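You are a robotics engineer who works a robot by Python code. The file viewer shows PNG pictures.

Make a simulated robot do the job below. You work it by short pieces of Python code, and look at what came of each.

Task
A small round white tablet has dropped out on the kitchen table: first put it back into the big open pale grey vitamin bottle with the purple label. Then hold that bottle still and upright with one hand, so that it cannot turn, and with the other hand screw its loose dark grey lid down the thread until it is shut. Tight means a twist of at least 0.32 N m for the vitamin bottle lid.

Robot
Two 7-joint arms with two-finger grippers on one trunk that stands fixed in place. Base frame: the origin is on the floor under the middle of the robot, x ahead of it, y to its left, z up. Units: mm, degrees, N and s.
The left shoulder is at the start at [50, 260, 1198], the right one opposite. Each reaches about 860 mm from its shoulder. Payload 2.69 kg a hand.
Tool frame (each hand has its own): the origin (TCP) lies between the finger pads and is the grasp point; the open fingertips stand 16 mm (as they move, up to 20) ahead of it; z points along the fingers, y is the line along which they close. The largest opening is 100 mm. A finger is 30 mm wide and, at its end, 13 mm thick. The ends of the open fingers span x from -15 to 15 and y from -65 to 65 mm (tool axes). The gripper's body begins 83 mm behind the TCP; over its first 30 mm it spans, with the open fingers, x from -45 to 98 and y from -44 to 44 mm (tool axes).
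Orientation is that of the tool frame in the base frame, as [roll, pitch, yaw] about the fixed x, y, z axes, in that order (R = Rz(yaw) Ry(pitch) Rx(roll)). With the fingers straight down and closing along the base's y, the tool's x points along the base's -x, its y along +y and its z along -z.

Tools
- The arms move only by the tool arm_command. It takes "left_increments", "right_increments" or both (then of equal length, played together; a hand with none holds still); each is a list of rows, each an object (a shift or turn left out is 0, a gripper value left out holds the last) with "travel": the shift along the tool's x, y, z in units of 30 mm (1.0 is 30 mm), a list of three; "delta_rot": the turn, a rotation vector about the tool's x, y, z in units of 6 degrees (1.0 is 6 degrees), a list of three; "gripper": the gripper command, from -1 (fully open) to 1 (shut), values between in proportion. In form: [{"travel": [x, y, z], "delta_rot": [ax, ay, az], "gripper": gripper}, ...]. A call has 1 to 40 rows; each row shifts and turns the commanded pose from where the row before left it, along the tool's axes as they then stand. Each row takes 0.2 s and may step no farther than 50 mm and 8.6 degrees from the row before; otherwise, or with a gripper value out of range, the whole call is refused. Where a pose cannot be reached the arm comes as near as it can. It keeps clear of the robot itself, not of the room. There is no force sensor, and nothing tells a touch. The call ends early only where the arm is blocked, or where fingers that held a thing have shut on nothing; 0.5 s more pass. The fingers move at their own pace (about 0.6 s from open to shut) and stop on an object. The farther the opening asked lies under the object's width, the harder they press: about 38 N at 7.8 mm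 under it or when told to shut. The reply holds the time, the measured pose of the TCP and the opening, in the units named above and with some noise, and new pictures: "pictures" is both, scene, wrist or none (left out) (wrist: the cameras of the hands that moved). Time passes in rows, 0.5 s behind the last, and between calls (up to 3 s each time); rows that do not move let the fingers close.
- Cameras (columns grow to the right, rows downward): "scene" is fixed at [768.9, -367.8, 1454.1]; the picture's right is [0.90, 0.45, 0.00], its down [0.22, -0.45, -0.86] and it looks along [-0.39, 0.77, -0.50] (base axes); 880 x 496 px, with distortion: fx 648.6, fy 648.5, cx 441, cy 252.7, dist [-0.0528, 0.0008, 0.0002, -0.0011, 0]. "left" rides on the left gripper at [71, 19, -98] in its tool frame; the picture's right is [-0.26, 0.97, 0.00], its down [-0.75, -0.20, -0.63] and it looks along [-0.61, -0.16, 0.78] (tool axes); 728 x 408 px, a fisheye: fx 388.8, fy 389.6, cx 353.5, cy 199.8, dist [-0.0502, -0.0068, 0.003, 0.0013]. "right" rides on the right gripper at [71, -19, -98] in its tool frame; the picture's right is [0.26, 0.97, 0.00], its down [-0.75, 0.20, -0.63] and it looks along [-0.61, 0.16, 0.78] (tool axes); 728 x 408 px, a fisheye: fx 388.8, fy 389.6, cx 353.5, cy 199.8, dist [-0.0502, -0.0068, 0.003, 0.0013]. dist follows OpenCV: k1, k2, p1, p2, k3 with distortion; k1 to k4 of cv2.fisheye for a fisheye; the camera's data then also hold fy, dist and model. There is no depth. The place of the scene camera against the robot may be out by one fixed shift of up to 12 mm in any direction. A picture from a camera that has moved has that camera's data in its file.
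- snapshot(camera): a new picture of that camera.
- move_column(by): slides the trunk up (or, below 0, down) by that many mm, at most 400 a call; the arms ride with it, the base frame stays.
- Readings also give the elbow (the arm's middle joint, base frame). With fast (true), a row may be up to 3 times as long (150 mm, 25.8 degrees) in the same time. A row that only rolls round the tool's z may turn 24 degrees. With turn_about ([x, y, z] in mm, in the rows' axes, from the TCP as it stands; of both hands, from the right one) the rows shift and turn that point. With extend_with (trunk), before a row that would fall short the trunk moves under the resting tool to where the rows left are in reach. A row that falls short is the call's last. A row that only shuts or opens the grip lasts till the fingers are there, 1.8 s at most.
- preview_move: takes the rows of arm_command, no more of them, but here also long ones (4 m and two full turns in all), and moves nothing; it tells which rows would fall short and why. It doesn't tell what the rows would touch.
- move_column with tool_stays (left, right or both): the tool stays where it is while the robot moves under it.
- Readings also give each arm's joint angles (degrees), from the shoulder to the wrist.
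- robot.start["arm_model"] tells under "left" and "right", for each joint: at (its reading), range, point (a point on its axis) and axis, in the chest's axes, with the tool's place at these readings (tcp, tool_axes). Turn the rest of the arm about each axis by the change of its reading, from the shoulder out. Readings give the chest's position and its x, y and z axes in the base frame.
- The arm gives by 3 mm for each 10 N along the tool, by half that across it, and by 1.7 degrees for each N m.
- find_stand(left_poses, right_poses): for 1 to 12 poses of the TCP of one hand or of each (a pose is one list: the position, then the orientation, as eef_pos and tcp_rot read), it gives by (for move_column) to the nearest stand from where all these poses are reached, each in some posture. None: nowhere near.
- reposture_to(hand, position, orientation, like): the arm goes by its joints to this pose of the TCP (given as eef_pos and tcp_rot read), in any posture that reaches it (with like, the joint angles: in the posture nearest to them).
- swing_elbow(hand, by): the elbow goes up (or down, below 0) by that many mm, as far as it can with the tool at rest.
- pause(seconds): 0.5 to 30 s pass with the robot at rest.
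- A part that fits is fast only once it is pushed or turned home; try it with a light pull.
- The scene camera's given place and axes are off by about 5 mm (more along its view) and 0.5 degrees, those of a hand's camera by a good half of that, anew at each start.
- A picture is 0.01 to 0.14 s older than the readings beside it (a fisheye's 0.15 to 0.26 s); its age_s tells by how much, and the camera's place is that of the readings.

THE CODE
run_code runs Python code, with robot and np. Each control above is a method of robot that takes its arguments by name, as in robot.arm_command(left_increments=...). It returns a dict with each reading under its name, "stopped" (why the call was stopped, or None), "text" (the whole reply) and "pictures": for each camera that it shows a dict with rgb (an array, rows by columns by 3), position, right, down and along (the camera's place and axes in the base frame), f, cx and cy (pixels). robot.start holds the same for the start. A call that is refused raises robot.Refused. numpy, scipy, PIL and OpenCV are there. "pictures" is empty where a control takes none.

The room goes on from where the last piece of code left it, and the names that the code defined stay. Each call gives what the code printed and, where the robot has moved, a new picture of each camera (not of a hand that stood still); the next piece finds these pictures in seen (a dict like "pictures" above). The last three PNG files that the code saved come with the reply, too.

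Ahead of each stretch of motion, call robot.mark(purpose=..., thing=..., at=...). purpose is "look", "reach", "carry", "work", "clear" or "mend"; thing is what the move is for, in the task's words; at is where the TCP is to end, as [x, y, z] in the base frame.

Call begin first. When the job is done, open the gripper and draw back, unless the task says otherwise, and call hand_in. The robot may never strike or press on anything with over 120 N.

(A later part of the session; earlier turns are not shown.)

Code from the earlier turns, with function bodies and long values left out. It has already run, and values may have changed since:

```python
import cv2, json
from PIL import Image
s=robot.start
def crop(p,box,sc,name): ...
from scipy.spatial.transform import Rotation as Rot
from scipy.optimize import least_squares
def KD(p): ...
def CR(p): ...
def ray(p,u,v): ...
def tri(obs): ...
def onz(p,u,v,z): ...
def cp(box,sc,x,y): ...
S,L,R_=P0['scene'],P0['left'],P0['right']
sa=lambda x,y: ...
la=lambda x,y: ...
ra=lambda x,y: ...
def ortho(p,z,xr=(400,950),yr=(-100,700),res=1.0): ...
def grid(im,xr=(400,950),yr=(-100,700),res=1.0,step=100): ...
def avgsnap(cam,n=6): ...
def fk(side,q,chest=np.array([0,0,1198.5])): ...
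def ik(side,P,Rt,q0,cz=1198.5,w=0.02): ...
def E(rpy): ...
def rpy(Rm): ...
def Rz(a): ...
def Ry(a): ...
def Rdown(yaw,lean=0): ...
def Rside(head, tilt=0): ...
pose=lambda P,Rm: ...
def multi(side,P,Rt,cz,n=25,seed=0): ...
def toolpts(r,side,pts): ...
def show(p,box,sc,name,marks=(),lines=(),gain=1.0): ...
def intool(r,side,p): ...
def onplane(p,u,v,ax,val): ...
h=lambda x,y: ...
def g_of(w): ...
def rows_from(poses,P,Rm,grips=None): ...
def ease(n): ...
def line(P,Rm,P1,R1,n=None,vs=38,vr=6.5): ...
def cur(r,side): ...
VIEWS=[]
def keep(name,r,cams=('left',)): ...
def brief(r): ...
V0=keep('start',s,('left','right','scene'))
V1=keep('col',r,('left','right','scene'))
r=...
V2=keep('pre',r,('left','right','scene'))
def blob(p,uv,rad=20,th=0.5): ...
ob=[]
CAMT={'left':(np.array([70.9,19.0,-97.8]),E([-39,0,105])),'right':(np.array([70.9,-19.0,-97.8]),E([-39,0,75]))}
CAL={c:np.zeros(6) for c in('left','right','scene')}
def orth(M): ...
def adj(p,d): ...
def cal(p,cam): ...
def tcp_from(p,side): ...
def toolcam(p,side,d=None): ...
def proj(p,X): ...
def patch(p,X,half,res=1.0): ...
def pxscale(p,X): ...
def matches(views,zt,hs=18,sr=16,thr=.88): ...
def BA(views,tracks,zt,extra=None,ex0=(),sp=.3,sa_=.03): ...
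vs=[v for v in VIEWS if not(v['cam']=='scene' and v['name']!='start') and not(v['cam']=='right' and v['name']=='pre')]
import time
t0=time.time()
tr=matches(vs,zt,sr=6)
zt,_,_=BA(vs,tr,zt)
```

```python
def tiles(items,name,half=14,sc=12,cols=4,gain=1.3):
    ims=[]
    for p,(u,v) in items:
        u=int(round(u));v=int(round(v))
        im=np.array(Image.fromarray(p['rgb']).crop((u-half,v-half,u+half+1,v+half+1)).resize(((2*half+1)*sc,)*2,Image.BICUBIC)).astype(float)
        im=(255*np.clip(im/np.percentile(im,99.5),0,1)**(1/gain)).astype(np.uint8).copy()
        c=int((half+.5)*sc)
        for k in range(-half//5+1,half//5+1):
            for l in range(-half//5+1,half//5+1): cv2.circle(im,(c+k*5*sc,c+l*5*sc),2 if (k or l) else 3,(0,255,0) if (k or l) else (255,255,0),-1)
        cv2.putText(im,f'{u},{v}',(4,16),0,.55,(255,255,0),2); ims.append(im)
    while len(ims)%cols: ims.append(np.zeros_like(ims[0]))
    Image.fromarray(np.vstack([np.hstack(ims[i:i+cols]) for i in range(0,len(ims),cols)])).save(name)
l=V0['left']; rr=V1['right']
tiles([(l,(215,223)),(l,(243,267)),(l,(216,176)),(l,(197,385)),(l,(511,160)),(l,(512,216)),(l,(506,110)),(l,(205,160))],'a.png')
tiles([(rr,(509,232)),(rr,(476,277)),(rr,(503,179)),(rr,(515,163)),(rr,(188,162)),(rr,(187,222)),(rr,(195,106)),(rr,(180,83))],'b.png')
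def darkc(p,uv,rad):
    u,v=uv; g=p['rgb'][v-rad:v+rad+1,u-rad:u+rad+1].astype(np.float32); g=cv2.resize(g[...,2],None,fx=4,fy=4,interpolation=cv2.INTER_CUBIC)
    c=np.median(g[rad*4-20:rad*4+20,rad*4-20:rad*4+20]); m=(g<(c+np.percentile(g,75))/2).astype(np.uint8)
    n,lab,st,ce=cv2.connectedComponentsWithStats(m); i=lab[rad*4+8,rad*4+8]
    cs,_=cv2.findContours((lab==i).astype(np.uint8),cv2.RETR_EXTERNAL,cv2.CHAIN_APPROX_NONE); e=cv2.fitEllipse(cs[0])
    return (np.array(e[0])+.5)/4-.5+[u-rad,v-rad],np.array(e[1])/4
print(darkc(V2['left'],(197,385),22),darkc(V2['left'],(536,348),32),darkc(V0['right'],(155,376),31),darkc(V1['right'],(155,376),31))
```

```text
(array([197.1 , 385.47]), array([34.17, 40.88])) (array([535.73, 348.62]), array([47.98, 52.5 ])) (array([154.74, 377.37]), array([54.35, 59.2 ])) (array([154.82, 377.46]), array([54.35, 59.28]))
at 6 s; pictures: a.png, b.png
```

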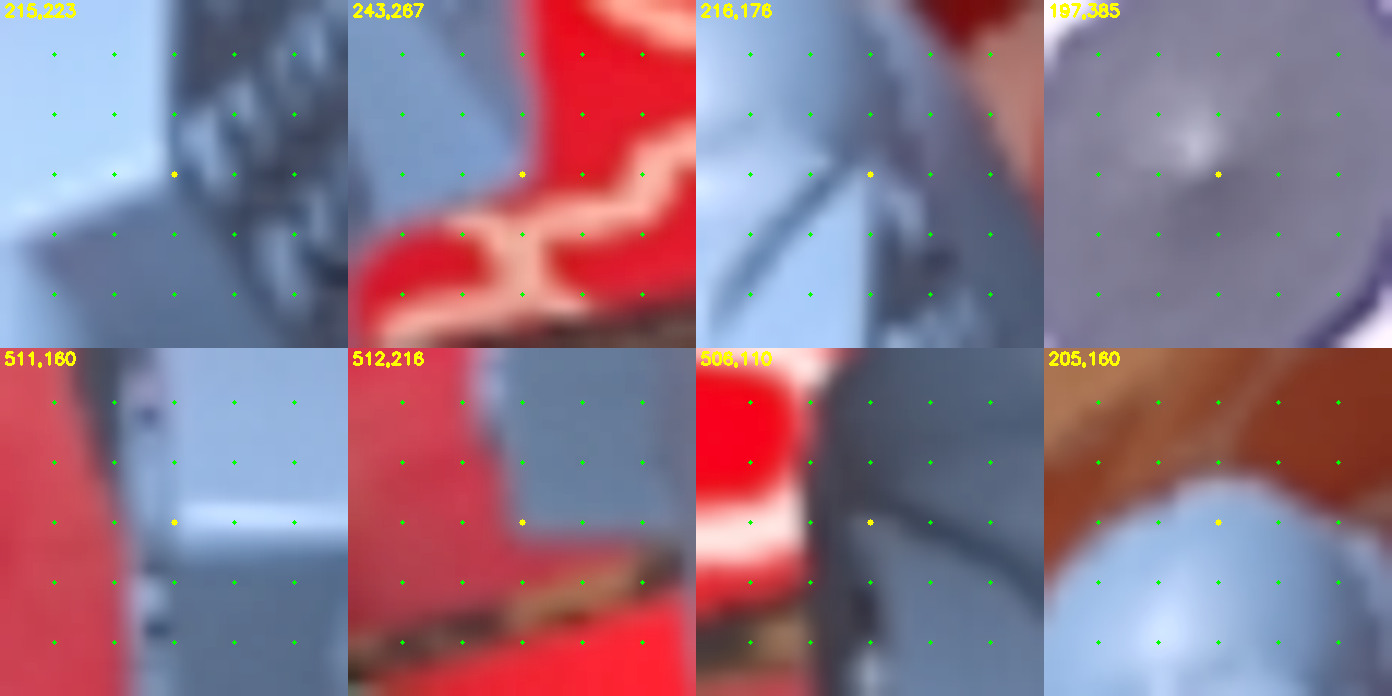

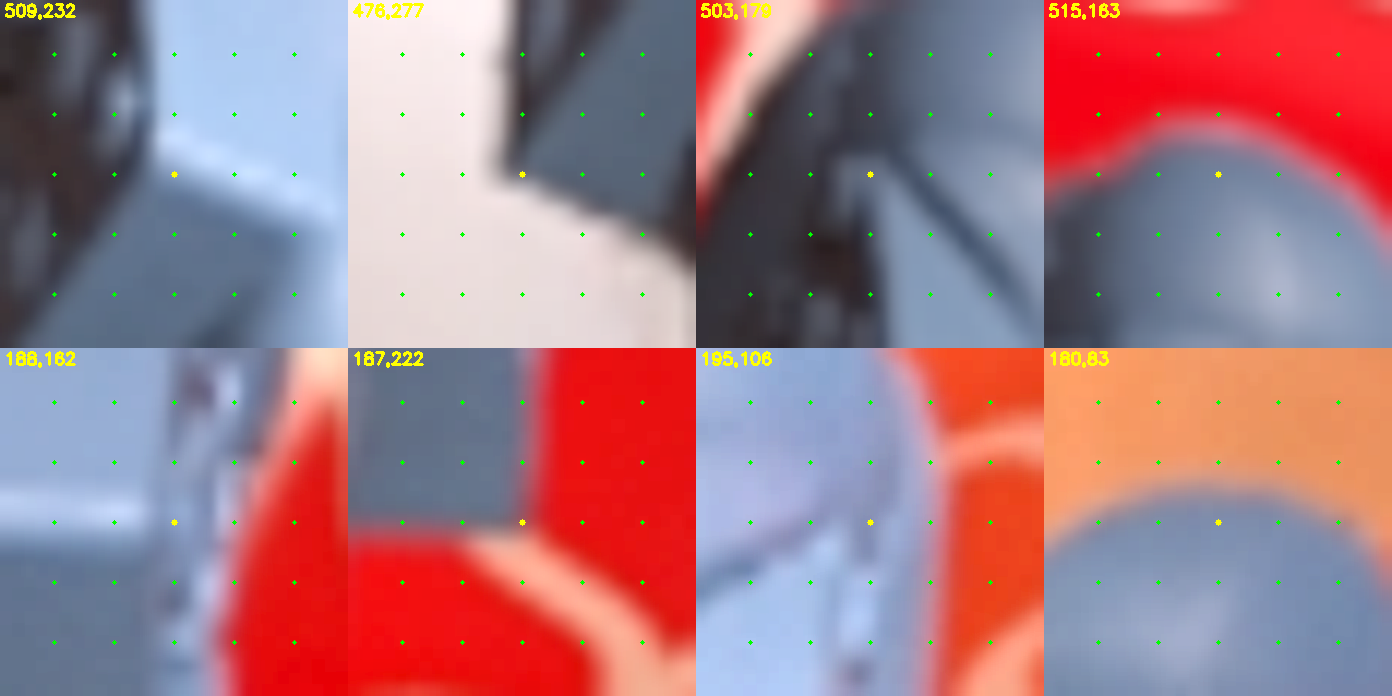

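```python
from scipy.ndimage import map_coordinates
def radial_edge(score,c,r0,r1,angs,sign=-1):
    pts=[]; rs=np.arange(r0,r1,.1)
    for a in np.radians(angs):
        prof=map_coordinates(score,[c[1]+rs*np.sin(a),c[0]+rs*np.cos(a)],order=3,mode='nearest'); g=np.gradient(prof)*sign
        i=g.argmax(); w=np.clip(g-.5*g[i],0,None)*(abs(rs-rs[i])<2); r_=(w*rs).sum()/w.sum()
        pts.append([c[0]+r_*np.cos(a),c[1]+r_*np.sin(a)])
    return np.array(pts)
TIP={}
for cam,p,sg,c,angs in(('left',V1['left'],-1,(203,174),range(-160,-60,8)),('left',V2['left'],1,(521,105),range(-175,-55,8)),('right',V1['right'],1,(515,176),range(-115,-20,8)),('right',V1['right'],-1,(180,101),range(-125,-5,8))):
    im=p['rgb'].astype(float); pts=radial_edge(im[...,2]-im[...,0],c,12,25,list(angs)); TIP[cam,sg]=pts
    r=least_squares(lambda x:np.hypot(*(pts-x[:2]).T)-x[2],[*c,18],loss='soft_l1',f_scale=.3); print(cam,sg,r.x,r.fun)
FO={'left':{('A',-1):(214.7,222.6),('A',1):(510.8,160.5),('B',-1):(244.2,267),('B',1):(511.2,217.5),('C',-1):(216,174.3),('C',1):(506.3,109.2),('H',-1):(196.4,384.2),('H',1):(536,347.3)},
 'right':{('A',1):(507,230.3),('A',-1):(186.3,162),('B',1):(474.2,277.3),('B',-1):(187.7,222.8),('C',1):(503,177.2),('C',-1):(192.7,105.8),('H',-1):(154.5,375.5)}}
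PC={'left':L,'right':R_}
TIPD={k:np.array([CR(PC[k[0]]).T@ray(PC[k[0]],*u)[1] for u in v]) for k,v in TIP.items()}
fex0=np.array([10.5,43,-18,51,9,12,32,-74,8,58,9,7])
def fing(C,ex):
    w,a,z1,b,z2,xh,yh,zh,xc,yc,zc,rho=ex[:12]; out=[]
    for cam in('left','right'):
        q=toolcam(PC[cam],cam,C[cam])
        for (k,sg),uv in FO[cam].items():
            X={'A':[w,sg*a,z1],'B':[-w,sg*a,z1],'C':[w,sg*b,z2],'H':[xh,sg*yh,zh]}[k]; out+=list((proj(q,X)[0]-uv)/.9)
        for sg in(-1,1):
            d=TIPD[cam,sg]@CR(q).T; out+=list((np.linalg.norm(np.cross(np.array([xc,sg*yc,zc])-q['position'],d),axis=1)-rho)/.7)
    return np.r_[out,(xc+rho-15)/.6,(zc+rho-16)/.5,(yc-rho-50)/1.,(yc+rho-65)/1.,(rho-7)/.5]
zt,fex,fsd=BA(vs,tr,zt,lambda C,ps,z,ex:fing(C,ex),fex0); print(fex,fsd); print(fing(CAL,fex))
```

```text
left -1 [206.94 176.64  19.8 ] [ 0.07  0.04  0.   -0.09 -0.05  0.06 -0.1  -0.13 -0.12  0.34  0.44  0.1
 -0.62]
left 1 [520.63 104.16  19.68] [ 0.36  0.34 -0.2  -0.9  -0.85 -0.35  0.15  0.28  0.2   0.12  0.13  0.02
 -0.05 -0.21 -0.02]
right 1 [513.4  178.22  18.8 ] [-0.65  0.01  0.33  0.34  0.14  0.02 -0.22 -0.27 -0.17 -0.    0.04  0.17]
right -1 [179.17 100.28  20.43] [ 0.05 -0.07 -0.11 -0.01  0.06 -0.15  0.23  0.12  0.2   0.21 -0.39 -0.81
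 -0.79  0.13  0.44]
left [-2.38  3.29 -4.78 -0.33 -0.22 -0.09] +- [0.16 0.62 1.23 0.05 0.06 0.05] ('tool', array([ 1.05, -2.18, -5.79]))
right [ 1.37  1.67  4.28 -0.53  0.14 -0.11] +- [0.14 0.62 1.19 0.06 0.04 0.05] ('tool', array([-3.5 ,  2.35,  2.28]))
scene [-1.82  2.53 -4.18  0.12  0.42 -0.54] +- [1.88 2.54 2.24 0.12 0.11 0.07] 
z 760.0511384863213 1.2524700754716651
  start left 48 0.09 [ 0.21  0.48 -0.35 -0.06  0.04  0.08]
  start right 71 0.08 [ 0.06 -0.08 -0.08 -0.    0.04  0.  ]
  start scene 50 0.14 [-0.  0. -0.  0.  0. -0.]
  col left 53 0.08 [-0.4   0.26 -0.45 -0.03 -0.01 -0.02]
  col right 61 0.09 [ 0.44  0.6   0.24 -0.02 -0.03 -0.  ]
  pre left 28 0.06 [-0.34 -1.24  0.58  0.09 -0.05 -0.05]
[ 10.36  42.97 -22.92  51.24   4.65  12.4   31.9  -76.35   8.36  58.17
   8.6    7.31] [0.15 0.42 0.96 0.54 1.06 0.61 0.41 1.06 0.63 0.53 0.59 0.33]
[ 0.    0.05  0.19  0.32  0.06  0.64 -0.11 -0.18  0.48  0.37  0.49 -0.32
  0.06  0.48 -0.25 -0.62  0.48  0.45  0.42  0.35  0.35  0.39  0.27  0.24
  0.23  0.47  0.53  0.36  0.01  0.27  0.25 -0.03 -0.4  -0.4  -0.19  0.02
  0.07  0.02 -0.01  0.   -0.04 -0.06 -0.13 -0.04 -0.04 -0.72 -0.21  0.25
 -0.47 -0.66 -0.4   0.23 -0.05 -0.    0.18 -0.02 -0.19  0.21 -0.28 -0.26
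 -0.23 -0.15 -0.08 -0.16  0.05  0.03  0.1   0.15 -0.08 -0.23 -0.19  0.25
  0.41 -0.75 -0.37 -0.15 -0.08 -0.12 -0.12 -0.18 -0.15 -0.05  0.08  0.13
  0.21  1.11 -0.17  0.86  0.49  0.62]
at 6 s; pictures: none, as the robot has not moved
```

```python
def cv(name,cam):
    v=[v for v in VIEWS if v['name']==name and v['cam']==cam][-1]; return adj(cal(v['p'],cam),v.get('d',np.zeros(6)))
ob=[]
for v in vs:
    p=cv(v['name'],v['cam']); b=blob(p,proj(p,[647,505,763])[0],th=.45); ob.append((p,*b)); print(b)
T,e=tri(ob); print(T,e)
def circ(c,r,z=None,n=72,a0=0,a1=360):
    a=np.radians(np.linspace(a0,a1,n+1)); return np.c_[c[0]+r*np.cos(a),c[1]+r*np.sin(a),np.full(n+1,c[2] if z is None else z)]
def hull_d(p,X,pts):
    hp=cv2.convexHull(proj(p,X).astype(np.float32))[:,0].astype(float); U=proj(p,X); idx=cv2.convexHull(U.astype(np.float32),returnPoints=False)[:,0]; hp=U[idx]
    e=np.roll(hp,-1,0)-hp; Ln=np.linalg.norm(e,axis=1); k=Ln>1e-6; n=np.c_[e[:,1],-e[:,0]][k]/Ln[k,None]; hp=hp[k]
    n*=np.sign(((hp-hp.mean(0))*n).sum(1))[:,None]
    return ((pts[:,None]-hp[None])*n[None]).sum(2).max(1)
def fit_cyl(data,x0):
    def f(x): return np.concatenate([hull_d(p,np.r_[circ(x,x[2],x[3]),circ(x,x[2],x[4])],pts)-x[5] for p,pts in data]+[[x[5]*2]])
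    r=least_squares(f,list(x0)+[0],loss='soft_l1',f_scale=.3); return r.x,np.median(abs(r.fun))
TD=[]
for p,u,v in ob:
    rp=9*p['f']/np.linalg.norm(T-p['position']); TD.append((p,radial_edge(p['rgb'][...,1].astype(float),(u,v),rp*.5,rp*1.5,list(range(0,360,10)))))
print(fit_cyl(TD,[T[0],T[1],9,T[2]-3,T[2]+3]))
S,L2,R2=cv('start','scene'),cv('start','left'),cv('start','right')
sa=lambda x,y:(S,)+cp((480,300),5,x,y)
la=lambda x,y:(L2,)+cp((280,110),5,x,y)
ra=lambda x,y:(R2,)+cp((340,110),5,x,y)
M,e=tri([sa(498,440),la(342,773),ra(527,716)]);print('mouth',M,e)
print('lid top',tri([sa(366,440),la(706,268),(cv('pre','left'),195,29)]))
print('mat corners',tri([la(58,303),ra(300,72),(cv('col','left'),278,225)]),tri([sa(443,17),ra(1397,368),(cv('pre','left'),590.5,49)]))
```

```text
[486.8  168.41]
[550.1  210.42]
[608.02 360.  ]
[510.19 221.8 ]
[577.52 265.39]
[365.84 120.08]
[652.83 503.69 766.05] [0.41678378488693096, 0.361118048826872, 0.8006168127122801, 0.2067076730183252, 0.14577743164790122, 0.602947321596987]
(array([652.44, 503.65,   8.65, 764.63, 768.02,   0.18]), np.float64(0.23866108576252684))
mouth [661.97 231.52 927.07] [0.42479907632343766, 0.3091301713770931, 0.6520862802833584]
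lid top (array([597.79, 381.16, 782.42]), [2.1688937643428092, 1.536562666190596, 2.3409258118679457])
mat corners (array([568.39, 145.33, 759.12]), [0.9651508884218892, 0.7260783899533404, 0.5614987009413244]) (array([542.95, 645.57, 760.83]), [0.6473664166995743, 1.1808770877150496, 1.3654607476797054])
at 6 s; pictures: none, as the robot has not moved
```

```python
CMD={'left':(np.array([590,478,900.]),Rdown(30,6)),'right':tcp_from(V2['right'],'right')}
print(tcp_from(V2['left'],'left')[0],CMD['right'])
def go(left=None,right=None,gl=None,gr=None,preview=False,**kw):
    a={}
    if left: a['left_increments']=rows_from(left,*CMD['left'],gl)
    if right: a['right_increments']=rows_from(right,*CMD['right'],gr)
    pv=robot.preview_move(**a)
    if preview or 'every row is in reach' not in pv['text']:
        print('PREVIEW',pv['text']); return None
    r=robot.arm_command(**a,**kw)
    if left: CMD['left']=(np.array(left[-1][0],float),left[-1][1])
    if right: CMD['right']=(np.array(right[-1][0],float),right[-1][1])
    brief(r); return r
def err(side,p):
    P,Rm=tcp_from(p,side); print(side,'tcp',P,'err',P-CMD[side][0],'rot err(base)',np.degrees(Rot.from_matrix(Rm@CMD[side][1].T).as_rotvec()))
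TAB=np.array([652.5,503.7,766.])
Rg=Rdown(25,6)
A=TAB-Rg@np.array([3,0,52.])
ps=line(*CMD['left'],A,Rg,n=5)
r=go(left=ps,gl=[g_of(w) for w in(85,65,45,34,34)])
V3=keep('near',r,('left','scene')); err('left',V3['left'])
show(cal(V3['left'],'left'),(240,60,480,260),6,'a.png',[TAB])
```

```text
[590.36 478.67 900.66] (array([ 375.32,   15.45, 1048.69]), array([[-1.,  0.,  0.],
       [ 0.,  1.,  0.],
       [-0.,  0., -1.]]))
stopped None | time 7.9 | left_eef_pos [649.8, 503.0, 817.2] | left_tcp_rot [-179.8, 6.0, -155.1] | left_grip_width 34.0 | left_joint angles [88.2, 41.0, -92.4, 38.6, -90.2, 81.1, -157.3] | left_elbow [313.7, 461.5, 1037.2] | right_eef_pos [376.3, 15.8, 1048.3] | right_tcp_rot [-180.0, 0.1, -179.9] | right_grip_width 99.8 | right_joint angles [123.4, 10.4, -91.4, 93.7, -56.9, 92.5, -96.4] | right_elbow [323.3, -299.4, 1229.8] | left joints allow a turn about the tool's z of [10.0, -330.0] | trunk travel left (down, up) [-106.0, 216.0] | chest position [1.0, 0.5, 1048.5] | 
left tcp [649.79 503.61 817.51] err [-0.49  0.95 -0.52] rot err(base) [-0.17 -0.22 -0.15]
at 8 s; pictures: scene, left, a.png
```

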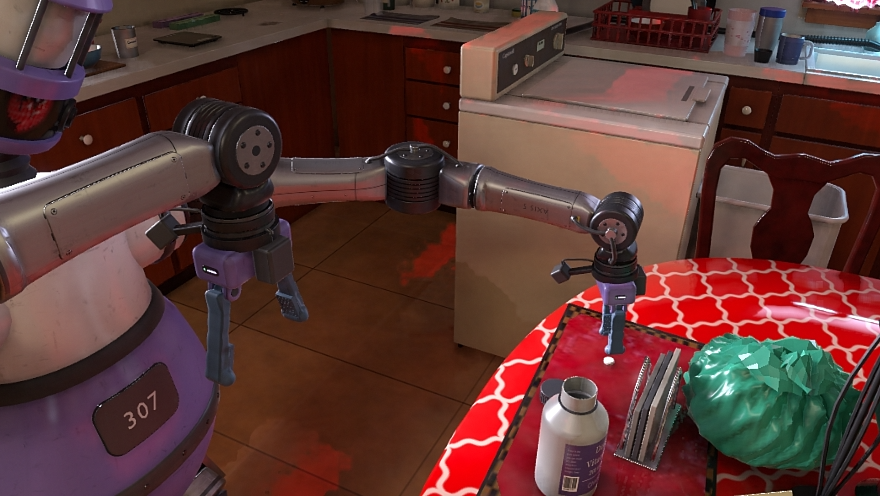

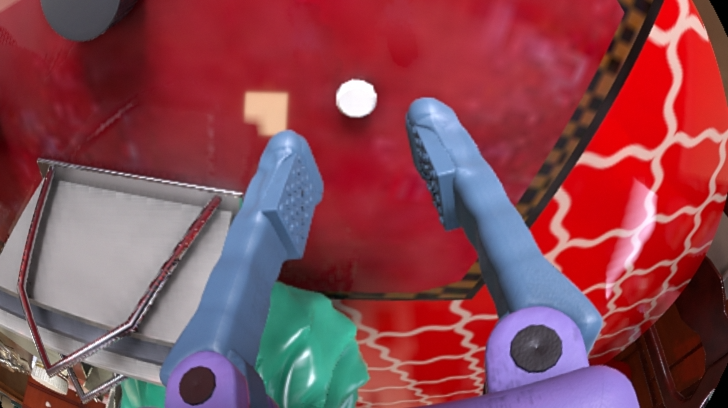

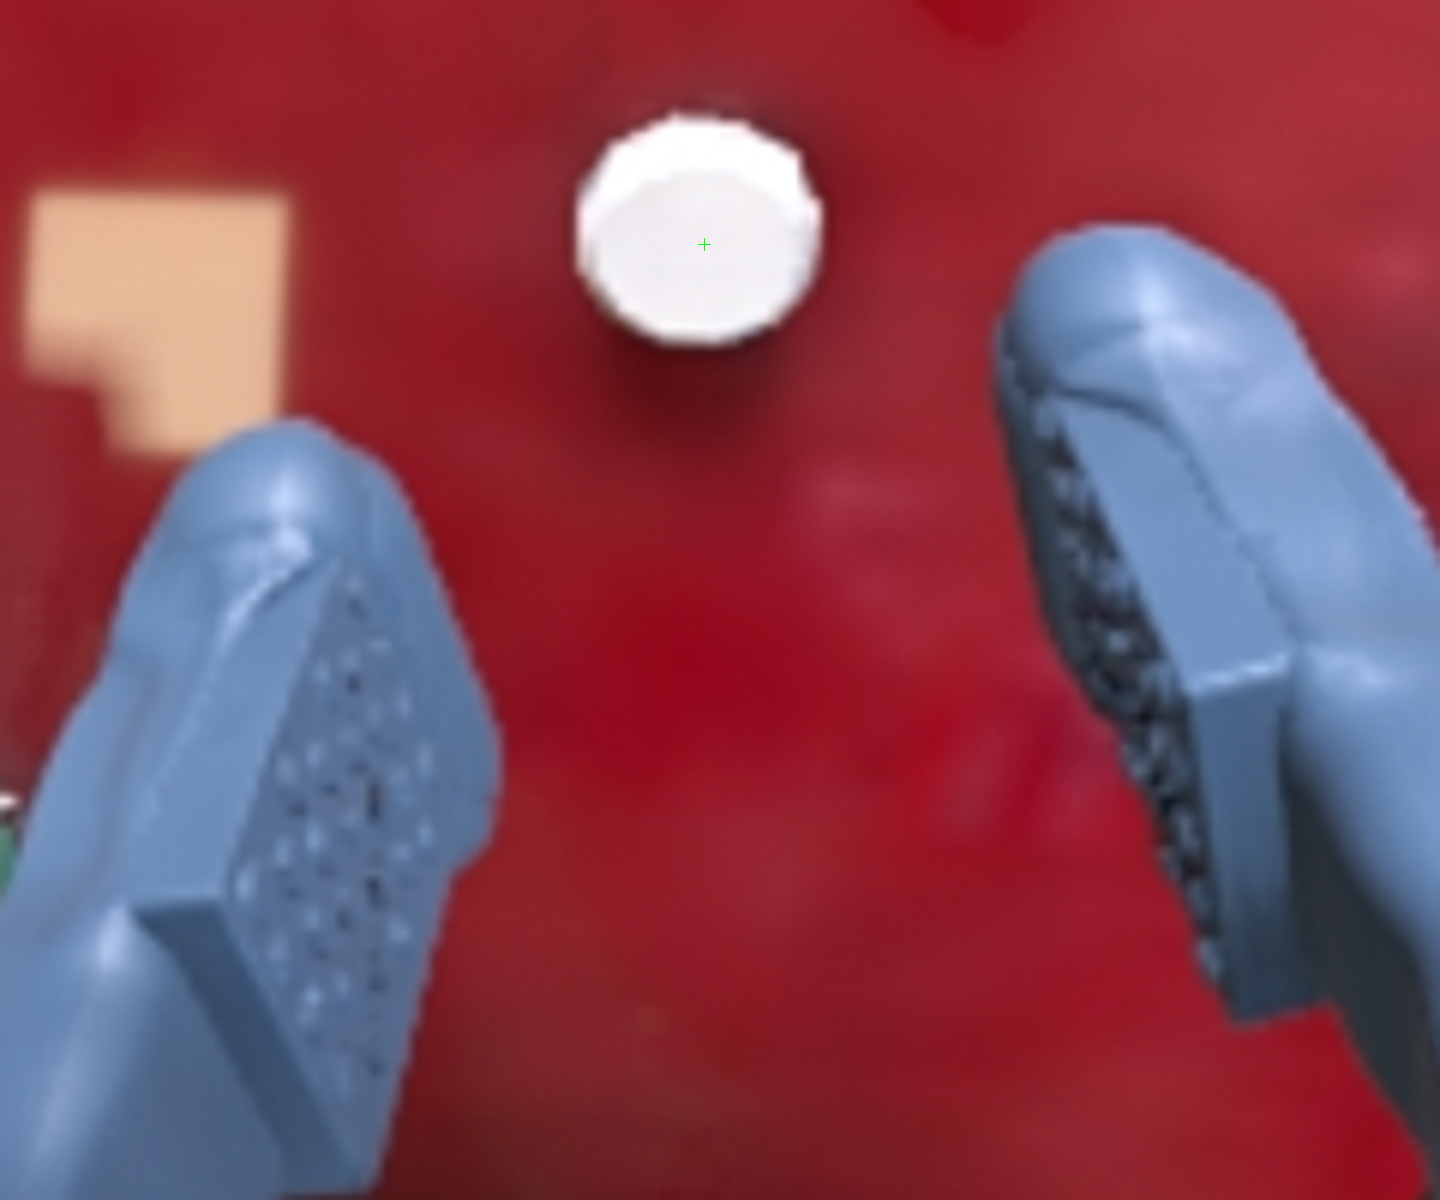

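```python
vs=[v for v in VIEWS if not(v['cam']=='scene' and v['name']!='start') and not(v['cam']=='right' and v['name']=='pre')]
TE=[pts for _,pts in TD]+[radial_edge(V3['left']['rgb'][...,1].astype(float),(356,98),12,28,list(range(0,360,6)))]
tr=matches(vs,zt,sr=6)
def ex2(C,ps,z,ex):
    x=ex[12:]; X=np.r_[circ(x,x[2],x[3],36),circ(x,x[2],x[4],36)]
    return np.r_[fing(C,ex),np.concatenate([(hull_d(p,X,pts)-x[5])/.8 for p,pts in zip(ps,TE)]),x[5]/.5]
zt,ex,sd=BA(vs,tr,zt,ex2,np.r_[fex,652.5,503.7,8.7,764,768,0],sp=.4,sa_=.06); fex=ex[:12]; print(ex[12:],sd[12:])
q=toolcam(L,'left')
im=V3['left']['rgb'].astype(float)
for c,angs in(((288,149),range(-160,-60,8)),((426,117),range(-178,-80,8))):
    pts=radial_edge(im[...,2]-im[...,0],c,12,25,list(angs)); D=np.array([ray(q,*u)[1] for u in pts])
    rr_=least_squares(lambda x:np.linalg.norm(np.cross(np.array([fex[8],x[0],x[1]])-q['position'],D),axis=1)-fex[11],onplane(q,*c,0,fex[8])[1:]); print('tip centre',rr_.x,'rho',fex[11])
p=cv('near','left')
# top face outline
for zz in(766,768,770): print(zz,[onz(p,*cp((240,60),6,*u),zz) for u in((594,250),(806,250),(700,168),(700,343))])
print('near-side bottom silhouette',[onz(p,*cp((240,60),6,700,116),zz) for zz in(760,762,764)])
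```

```text
left [-2.21  3.64 -4.13 -0.14 -0.27 -0.14] +- [0.17 0.62 1.25 0.05 0.06 0.05] ('tool', array([ 0.35, -2.19, -5.5 ]))
right [ 1.35  1.84  4.8  -0.39  0.12 -0.13] +- [0.16 0.63 1.21 0.07 0.05 0.06] ('tool', array([-3.95,  2.46,  2.57]))
scene [-0.62 12.18  0.35  0.49  0.39 -0.51] +- [1.66 2.14 1.91 0.11 0.1  0.08] 
z 758.2025143272874 1.227406989454058
  start left 52 0.06 [ 0.36  0.46 -0.18 -0.12  0.04  0.09]
  start right 84 0.07 [-0.16 -0.05  0.07 -0.02  0.05 -0.  ]
  start scene 64 0.15 [-0.    0.03  0.    0.01  0.01 -0.01]
  col left 54 0.1 [-0.4   0.16 -0.43 -0.06 -0.01 -0.02]
  col right 65 0.07 [ 0.43  0.38  0.07 -0.02 -0.04  0.  ]
  pre left 39 0.06 [-0.29 -1.32  0.45  0.16 -0.09 -0.16]
  near left 28 0.05 [ 0.12  0.37 -0.07  0.04  0.03  0.12]
[652.52 503.61   8.72 762.85 765.87   0.15] [0.83 0.37 0.09 1.25 1.25 0.09]
tip centre [-25.2   12.19] rho 7.270917568458876
tip centre [24.85 12.21] rho 7.270917568458876
766 [array([654.35, 496.22, 766.  ]), array([651.89, 511.43, 766.  ]), array([646.38, 502.63, 766.  ]), array([661.18, 505.24, 766.  ])]
768 [array([653.18, 496.07, 768.  ]), array([650.75, 511.07, 768.  ]), array([645.31, 502.39, 768.  ]), array([659.91, 504.96, 768.  ])]
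770 [array([652.01, 495.92, 770.  ]), array([649.61, 510.71, 770.  ]), array([644.25, 502.15, 770.  ]), array([658.65, 504.69, 770.  ])]
near-side bottom silhouette [array([645.21, 502.58, 760.  ]), array([644.21, 502.35, 762.  ]), array([643.2 , 502.12, 764.  ])]
at 8 s; pictures: none, as the robot has not moved
```

```python
TAB=np.array([652.5,503.4,764.4])
B=TAB-Rg@np.array([3,0,16.]); B[2]=781.0; B[1]-=.4
robot.mark(purpose='reach',thing='tablet',at=[float(x) for x in B])
A=CMD['left'][0]
r=go(left=[(A+(B-A)*t,Rg) for t in(.4,.75,.93,1)])
V4=keep('at',r,('left','scene')); err('left',V4['left'])
show(cal(V4['left'],'left'),(260,80,460,240),7,'a.png',[TAB]); show(cal(V4['scene'],'scene'),(570,310,650,390),12,'b.png',[TAB])
```

```text
stopped None | time 9.1 | left_eef_pos [654.2, 502.0, 781.2] | left_tcp_rot [-179.8, 6.1, -155.1] | left_grip_width 34.0 | left_joint angles [84.4, 38.8, -92.2, 34.6, -89.9, 77.4, -159.0] | left_elbow [319.1, 451.5, 1020.6] | right_eef_pos [376.9, 15.6, 1048.0] | right_tcp_rot [-180.0, 0.1, -179.9] | right_grip_width 99.8 | right_joint angles [123.4, 10.4, -91.4, 93.6, -56.9, 92.5, -96.4] | right_elbow [323.3, -299.4, 1229.8] | left joints allow a turn about the tool's z of [10.0, -330.0] | trunk travel left (down, up) [-106.0, 216.0] | chest position [0.9, 0.5, 1048.5] | 
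left tcp [652.76 504.66 781.86] err [-0.93  1.1   0.86] rot err(base) [-0.09 -0.24  0.07]
at 9 s; pictures: scene, left, a.png, b.png
```

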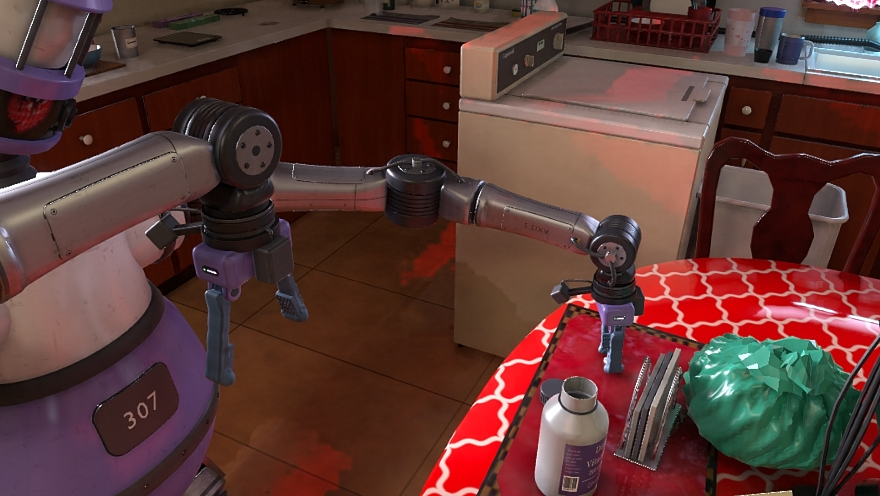

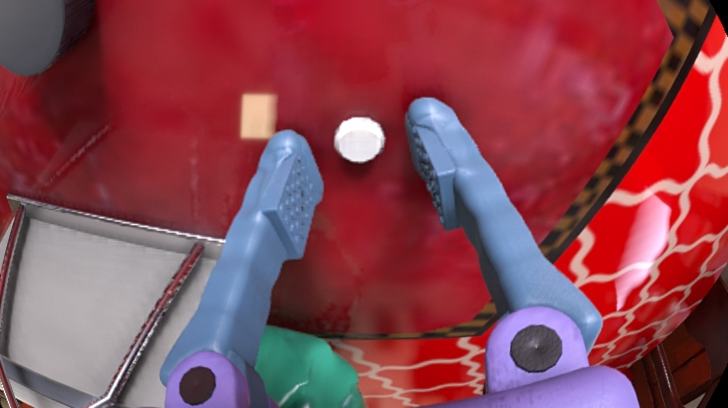

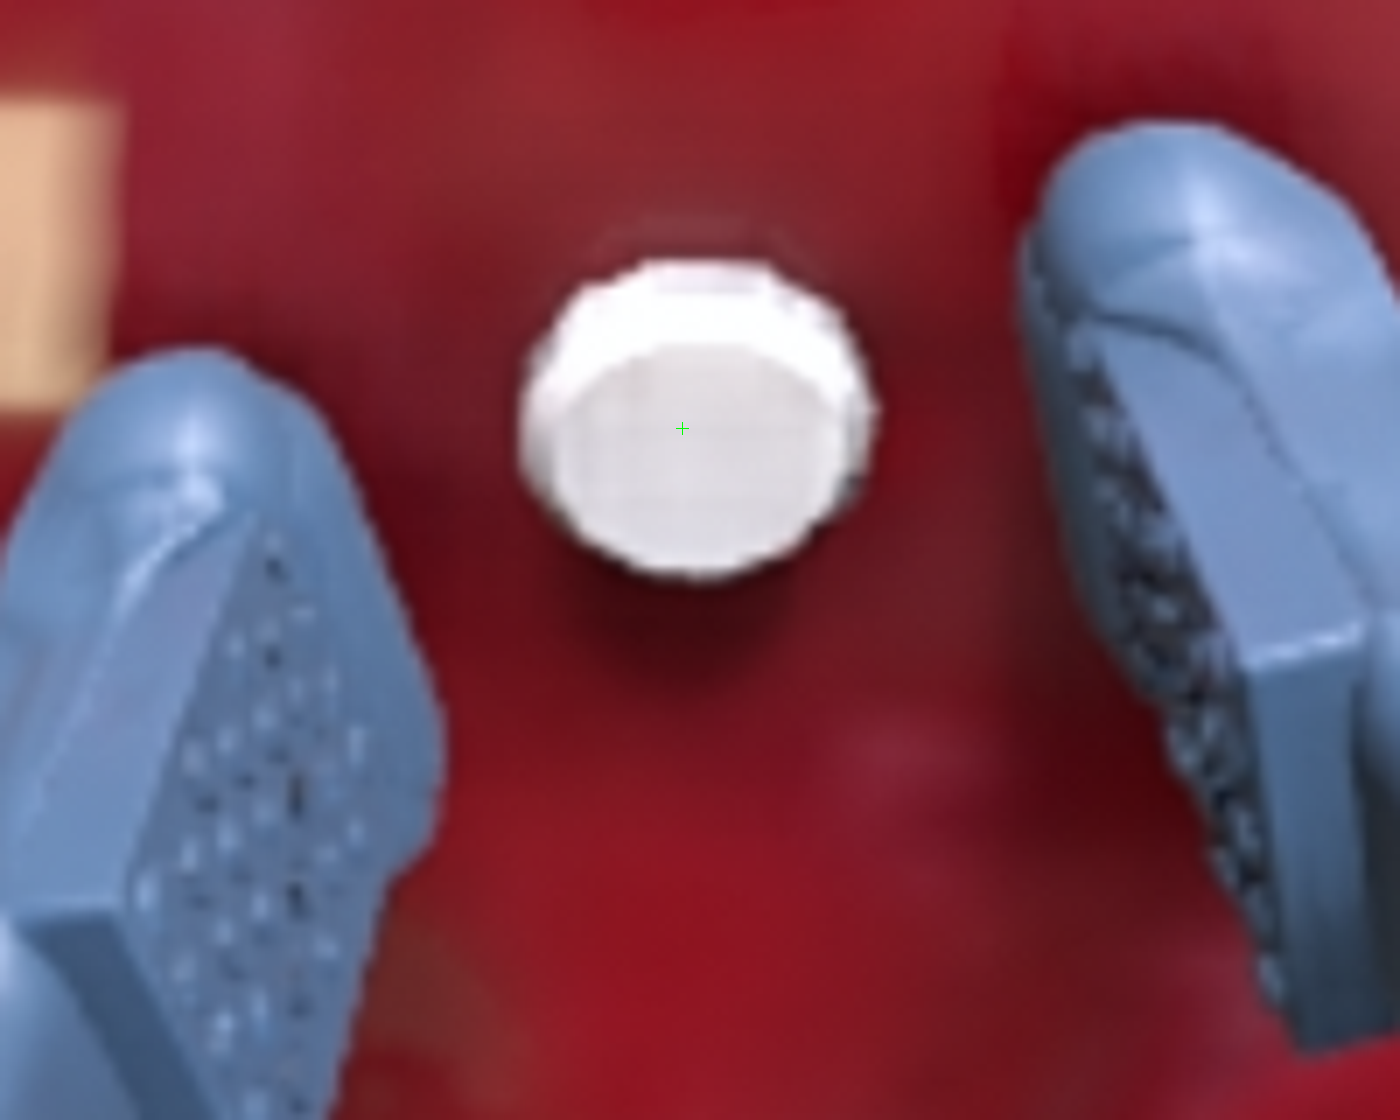

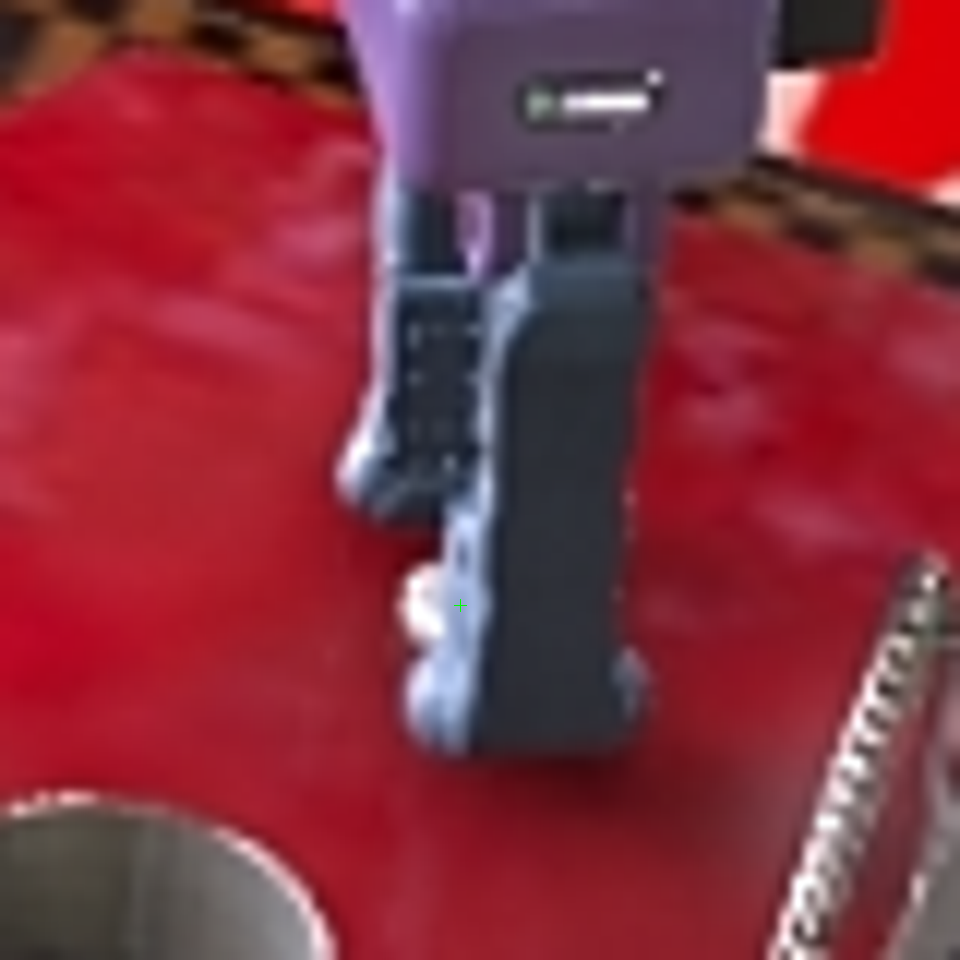

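```python
q=toolcam(L,'left')
e4=radial_edge(V4['left']['rgb'][...,1].astype(float),(359,139.5),15,32,list(range(0,360,6)))
for nm,pts in(('pre',TE[-2]),('near',TE[-1]),('at',e4)):
    Rm=Rdown(30 if nm=='pre' else 25,6)
    X=np.r_[circ([0,0,0],8.72,-1.5),circ([0,0,0],8.72,1.5)]@Rm
    r_=least_squares(lambda x:hull_d(q,X+x,pts)-.15,onplane(q,*pts.mean(0),2,50)); print(nm,r_.x,Rm@r_.x,np.std(r_.fun))
for v in VIEWS:
    if v['cam']=='left':
        p,Rm,_=fk('left',v['r']['left_joint angles'],np.array([0,0,v['r']['chest position'][2]])); print(v['name'],p,rpy(Rm),v['r']['left_eef_pos'],tcp_from(v['p'],'left')[0])
```

```text
pre [-52.6   -8.87 140.08] [  62.42   25.8  -133.82] 0.265063436395789
near [ 3.26 -1.19 53.68] [  2.65  -0.07 -53.72] 0.40184415173488525
at [ 2.87 -0.23 17.6 ] [ -0.82  -0.64 -17.81] 0.6630151186433134
start [ 276.68  348.44 1239.21] [-179.93   -0.02  179.95] [276.3, 347.8, 1239.6] [ 276.2  348.5 1239.2]
col [ 276.42  348.51 1089.77] [ 179.99    0.   -179.99] [276.5, 347.7, 1090.2] [ 277.29  349.86 1090.17]
pre [589.57 477.76 900.3 ] [ 179.95    6.06 -150.12] [590.2, 478.2, 900.9] [590.36 478.67 900.66]
near [649.97 503.41 817.83] [-179.83    6.   -155.09] [649.8, 503.0, 817.2] [649.79 503.61 817.51]
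at [653.71 503.64 780.28] [-179.91    6.14 -155.11] [654.2, 502.0, 781.2] [652.76 504.66 781.86]
at 9 s; pictures: none, as the robot has not moved
```

```python
B2=CMD['left'][0]+[0,0,-2.5]
r=go(left=[(B2,Rg)])
V5=keep('at2',r,('left',)); err('left',V5['left'])
e5=radial_edge(V5['left']['rgb'][...,1].astype(float),(359,142),15,32,list(range(0,360,6)))
b4=blob(V4['left'],(359,139),35); b5=blob(V5['left'],(359,142),35); print(b4,b5)
r_=least_squares(lambda x:hull_d(q,X+x,e5)-.15,[3,0,17]); print(r_.x,Rg@r_.x)
print('expected shift px',proj(q,np.array([2.87,-.23,17.6])+Rg.T@[0,0,2.5])-proj(q,[2.87,-.23,17.6]))
print(fk('left',r['left_joint angles'],np.array([0,0,r['chest position'][2]]))[0])
```

```text
stopped None | time 9.4 | left_eef_pos [654.1, 502.1, 781.1] | left_tcp_rot [-179.9, 6.2, -155.2] | left_grip_width 34.0 | left_joint angles [84.4, 38.8, -92.2, 34.6, -89.9, 77.3, -159.0] | left_elbow [319.1, 451.5, 1020.6] | right_eef_pos [376.6, 15.4, 1048.2] | right_tcp_rot [-180.0, 0.1, -179.9] | right_grip_width 99.8 | right_joint angles [123.4, 10.4, -91.4, 93.6, -56.9, 92.5, -96.4] | right_elbow [323.3, -299.4, 1229.8] | left joints allow a turn about the tool's z of [10.0, -330.0] | trunk travel left (down, up) [-106.0, 216.0] | chest position [0.7, 0.3, 1048.5] | 
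left tcp [652.73 504.73 781.76] err [-0.96  1.18  3.26] rot err(base) [-0.02 -0.3   0.11]
[358.93 138.76] [359.72 140.37]
[ 2.14 -0.06 17.46] [ -0.25  -0.18 -17.59]
expected shift px [[0.23 4.14]]
[654.06 503.67 780.32]
at 9 s; pictures: scene
```

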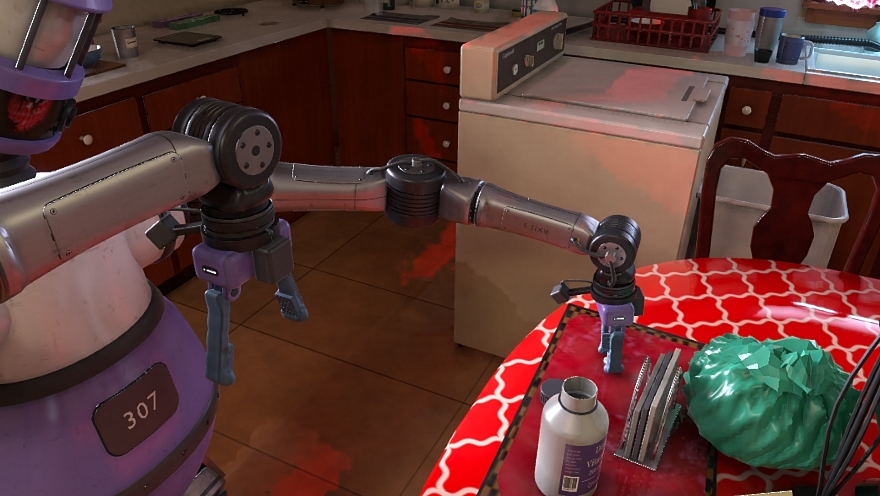

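```python
p=avgsnap('left',3); err('left',p); print(blob(p,(359,142),35),p['age_s'])
```

```text
left tcp [652.73 504.73 781.76] err [-0.96  1.18  3.26] rot err(base) [-0.02 -0.3   0.11]
[359.72 140.37] 0.21
at 9 s; pictures: none, as the robot has not moved
```

```python
B3=CMD['left'][0]+[0,0,2.4]
r=go(left=[(B3,Rg)]*4,gl=[g_of(25),g_of(19),g_of(13),g_of(13)])
V6=keep('pinch',r,('left',)); err('left',V6['left'])
show(cal(V6['left'],'left'),(260,80,460,240),7,'a.png',[TAB])
```

```text
stopped None | time 10.9 | left_eef_pos [654.1, 502.1, 781.0] | left_tcp_rot [180.0, 6.2, -155.2] | left_grip_width 16.6 | left_joint angles [84.5, 38.9, -92.2, 34.8, -90.0, 77.4, -158.8] | left_elbow [319.1, 451.5, 1020.6] | right_eef_pos [376.9, 15.6, 1048.0] | right_tcp_rot [-180.0, 0.1, -179.9] | right_grip_width 99.8 | right_joint angles [123.4, 10.4, -91.4, 93.6, -56.9, 92.6, -96.4] | right_elbow [323.3, -299.4, 1229.8] | left joints allow a turn about the tool's z of [10.0, -330.0] | trunk travel left (down, up) [-106.0, 216.0] | chest position [1.0, 0.5, 1048.5] | 
left tcp [652.93 503.55 780.04] err [-0.76 -0.   -0.86] rot err(base) [ 0.03 -0.13 -0.06]
at 11 s; pictures: scene, left, a.png
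```

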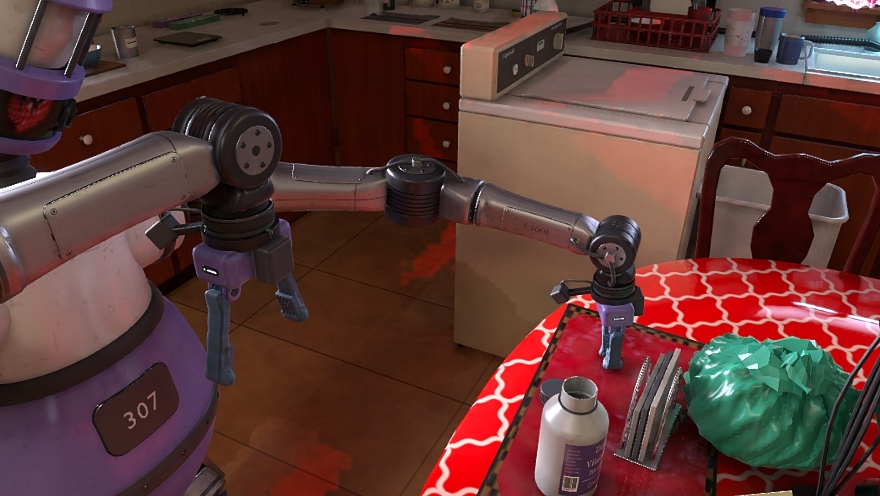

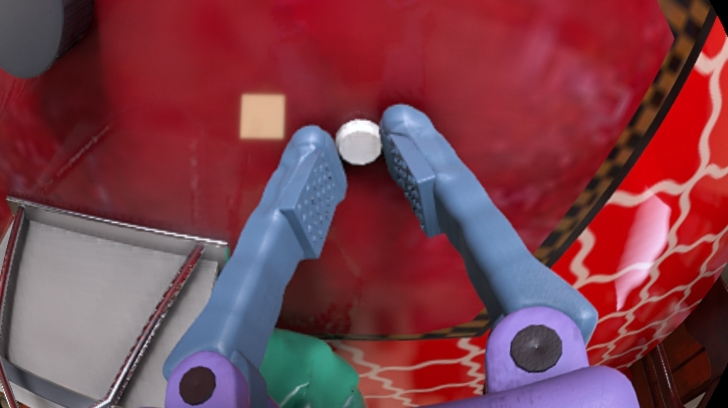

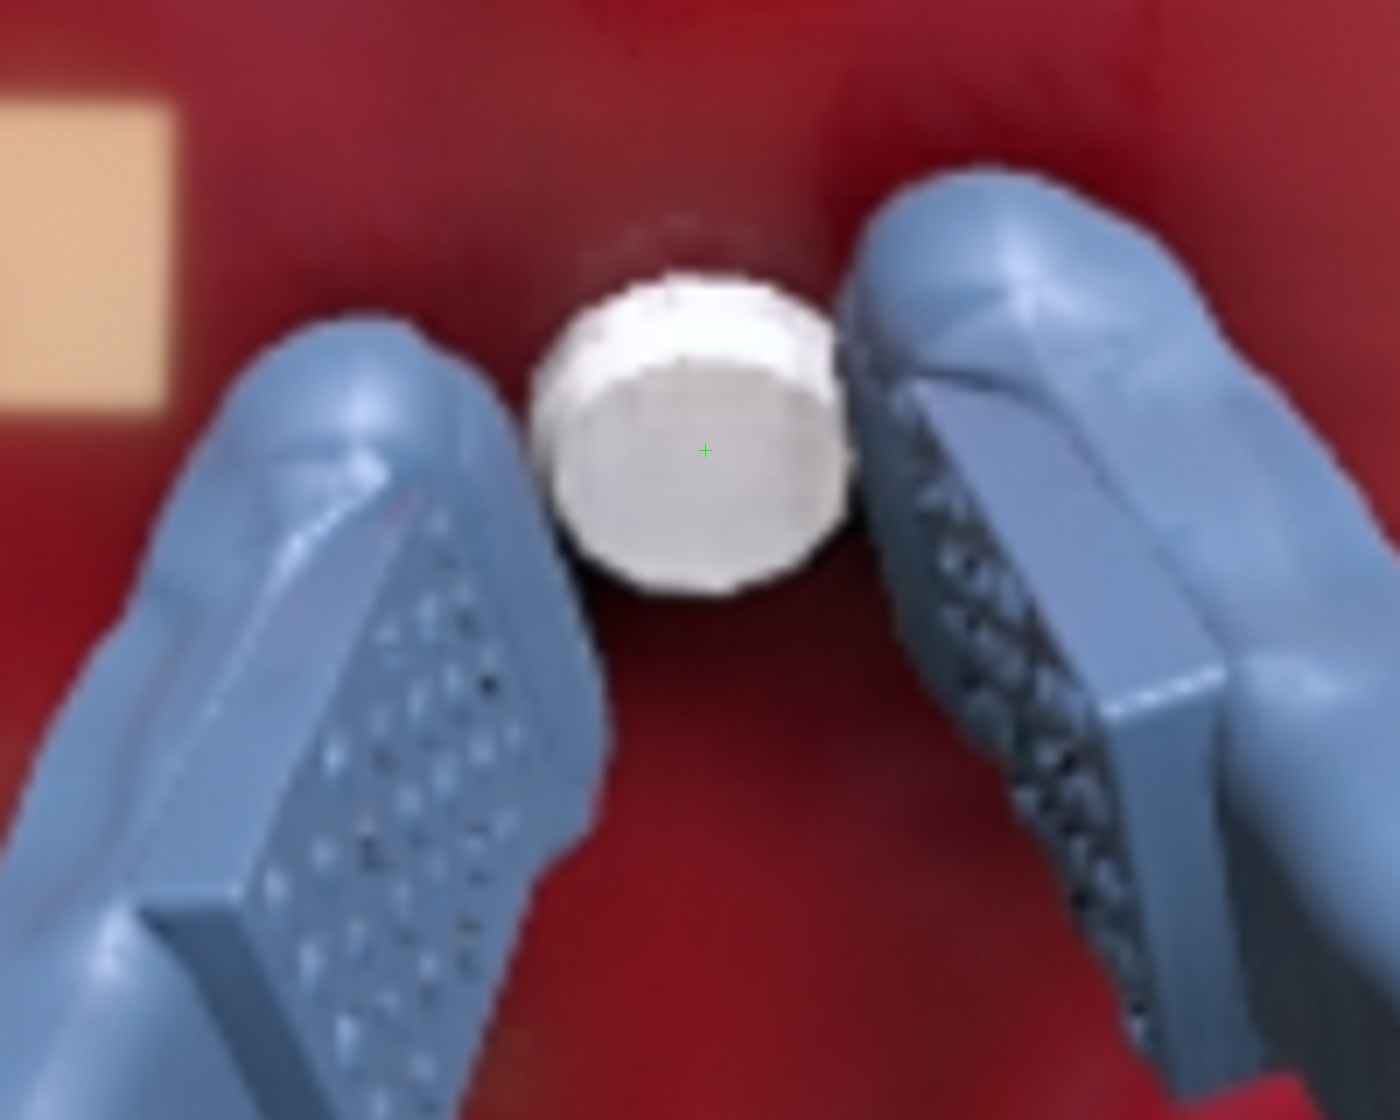

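```python
def bez(ctrl,ts):
    ctrl=np.array(ctrl,float); u=np.linspace(0,1,400); from math import comb; n=len(ctrl)-1
    Pn=sum(comb(n,i)*((1-u)**(n-i)*u**i)[:,None]*ctrl[i] for i in range(n+1))
    sL=np.r_[0,np.cumsum(np.linalg.norm(np.diff(Pn,axis=0),axis=1))]
    return np.array([np.interp(np.array(ts)*sL[-1],sL,Pn[:,k]) for k in range(3)]).T
n=14; ts=ease(n); P0_=CMD['left'][0]
yaw1=120; H=np.array([662,231.5,975.])-Rdown(yaw1)@np.array([2,0,0])
pts=bez([P0_,P0_+[-12,-8,130],[640,400,985],H],ts)
fr=np.r_[0,.03,np.linspace(.03,.955,n-2)[1:],1]
lean=lambda a:Rz(25)@Ry(-a)@Rz(-25)
ps=[(p,lean(6*(1-f))@Rdown(25+(yaw1-25)*f)) for p,f in zip(pts,fr)]
print(np.c_[pts,fr])
robot.mark(purpose='carry',thing='tablet',at=[float(H[0]),float(H[1]),950.])
r=go(left=ps)
if r:
    V7=keep('overb',r,('left','scene','right')); err('left',V7['left'])
    show(cal(V7['left'],'left'),(240,10,480,210),6,'a.png',lines=[circ([662,231.5,925.5],21)])
    show(cal(V7['scene'],'scene'),(520,320,640,440),9,'b.png',lines=[circ([662,231.5,925.5],21)])
```

```text
[[652.32 502.21 795.96   0.  ]
 [650.57 498.95 816.27   0.03]
 [648.65 492.52 840.53   0.11]
 [646.84 481.58 867.11   0.2 ]
 [645.48 465.01 893.89   0.28]
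 [644.89 442.57 918.51   0.37]
 [645.26 415.17 939.03   0.45]
 [646.58 384.65 954.52   0.53]
 [648.66 353.08 965.09   0.62]
 [651.23 322.31 971.5    0.7 ]
 [654.02 293.8  974.76   0.79]
 [656.74 268.79 975.85   0.87]
 [659.14 248.29 975.68   0.95]
 [661.   233.23 975.     1.  ]]
stopped None | time 14.1 | left_eef_pos [662.2, 232.3, 974.6] | left_tcp_rot [-179.9, -0.1, -59.8] | left_grip_width 16.6 | left_joint angles [102.5, 17.0, -91.2, 39.4, -84.2, 100.7, -37.1] | left_elbow [361.5, 337.5, 1116.9] | right_eef_pos [376.7, 15.7, 1048.1] | right_tcp_rot [-180.0, 0.1, -179.9] | right_grip_width 99.8 | right_joint angles [123.4, 10.4, -91.4, 93.7, -57.0, 92.5, -96.3] | right_elbow [323.5, -301.5, 1228.7] | left joints allow a turn about the tool's z of [130.0, -210.0] | trunk travel left (down, up) [-106.0, 216.0] | chest position [0.9, 0.5, 1049.2] | 
left tcp [660.81 233.91 975.86] err [-0.19  0.68  0.86] rot err(base) [-0.02 -0.05  0.15]
at 14 s; pictures: scene, left, a.png, b.png
```

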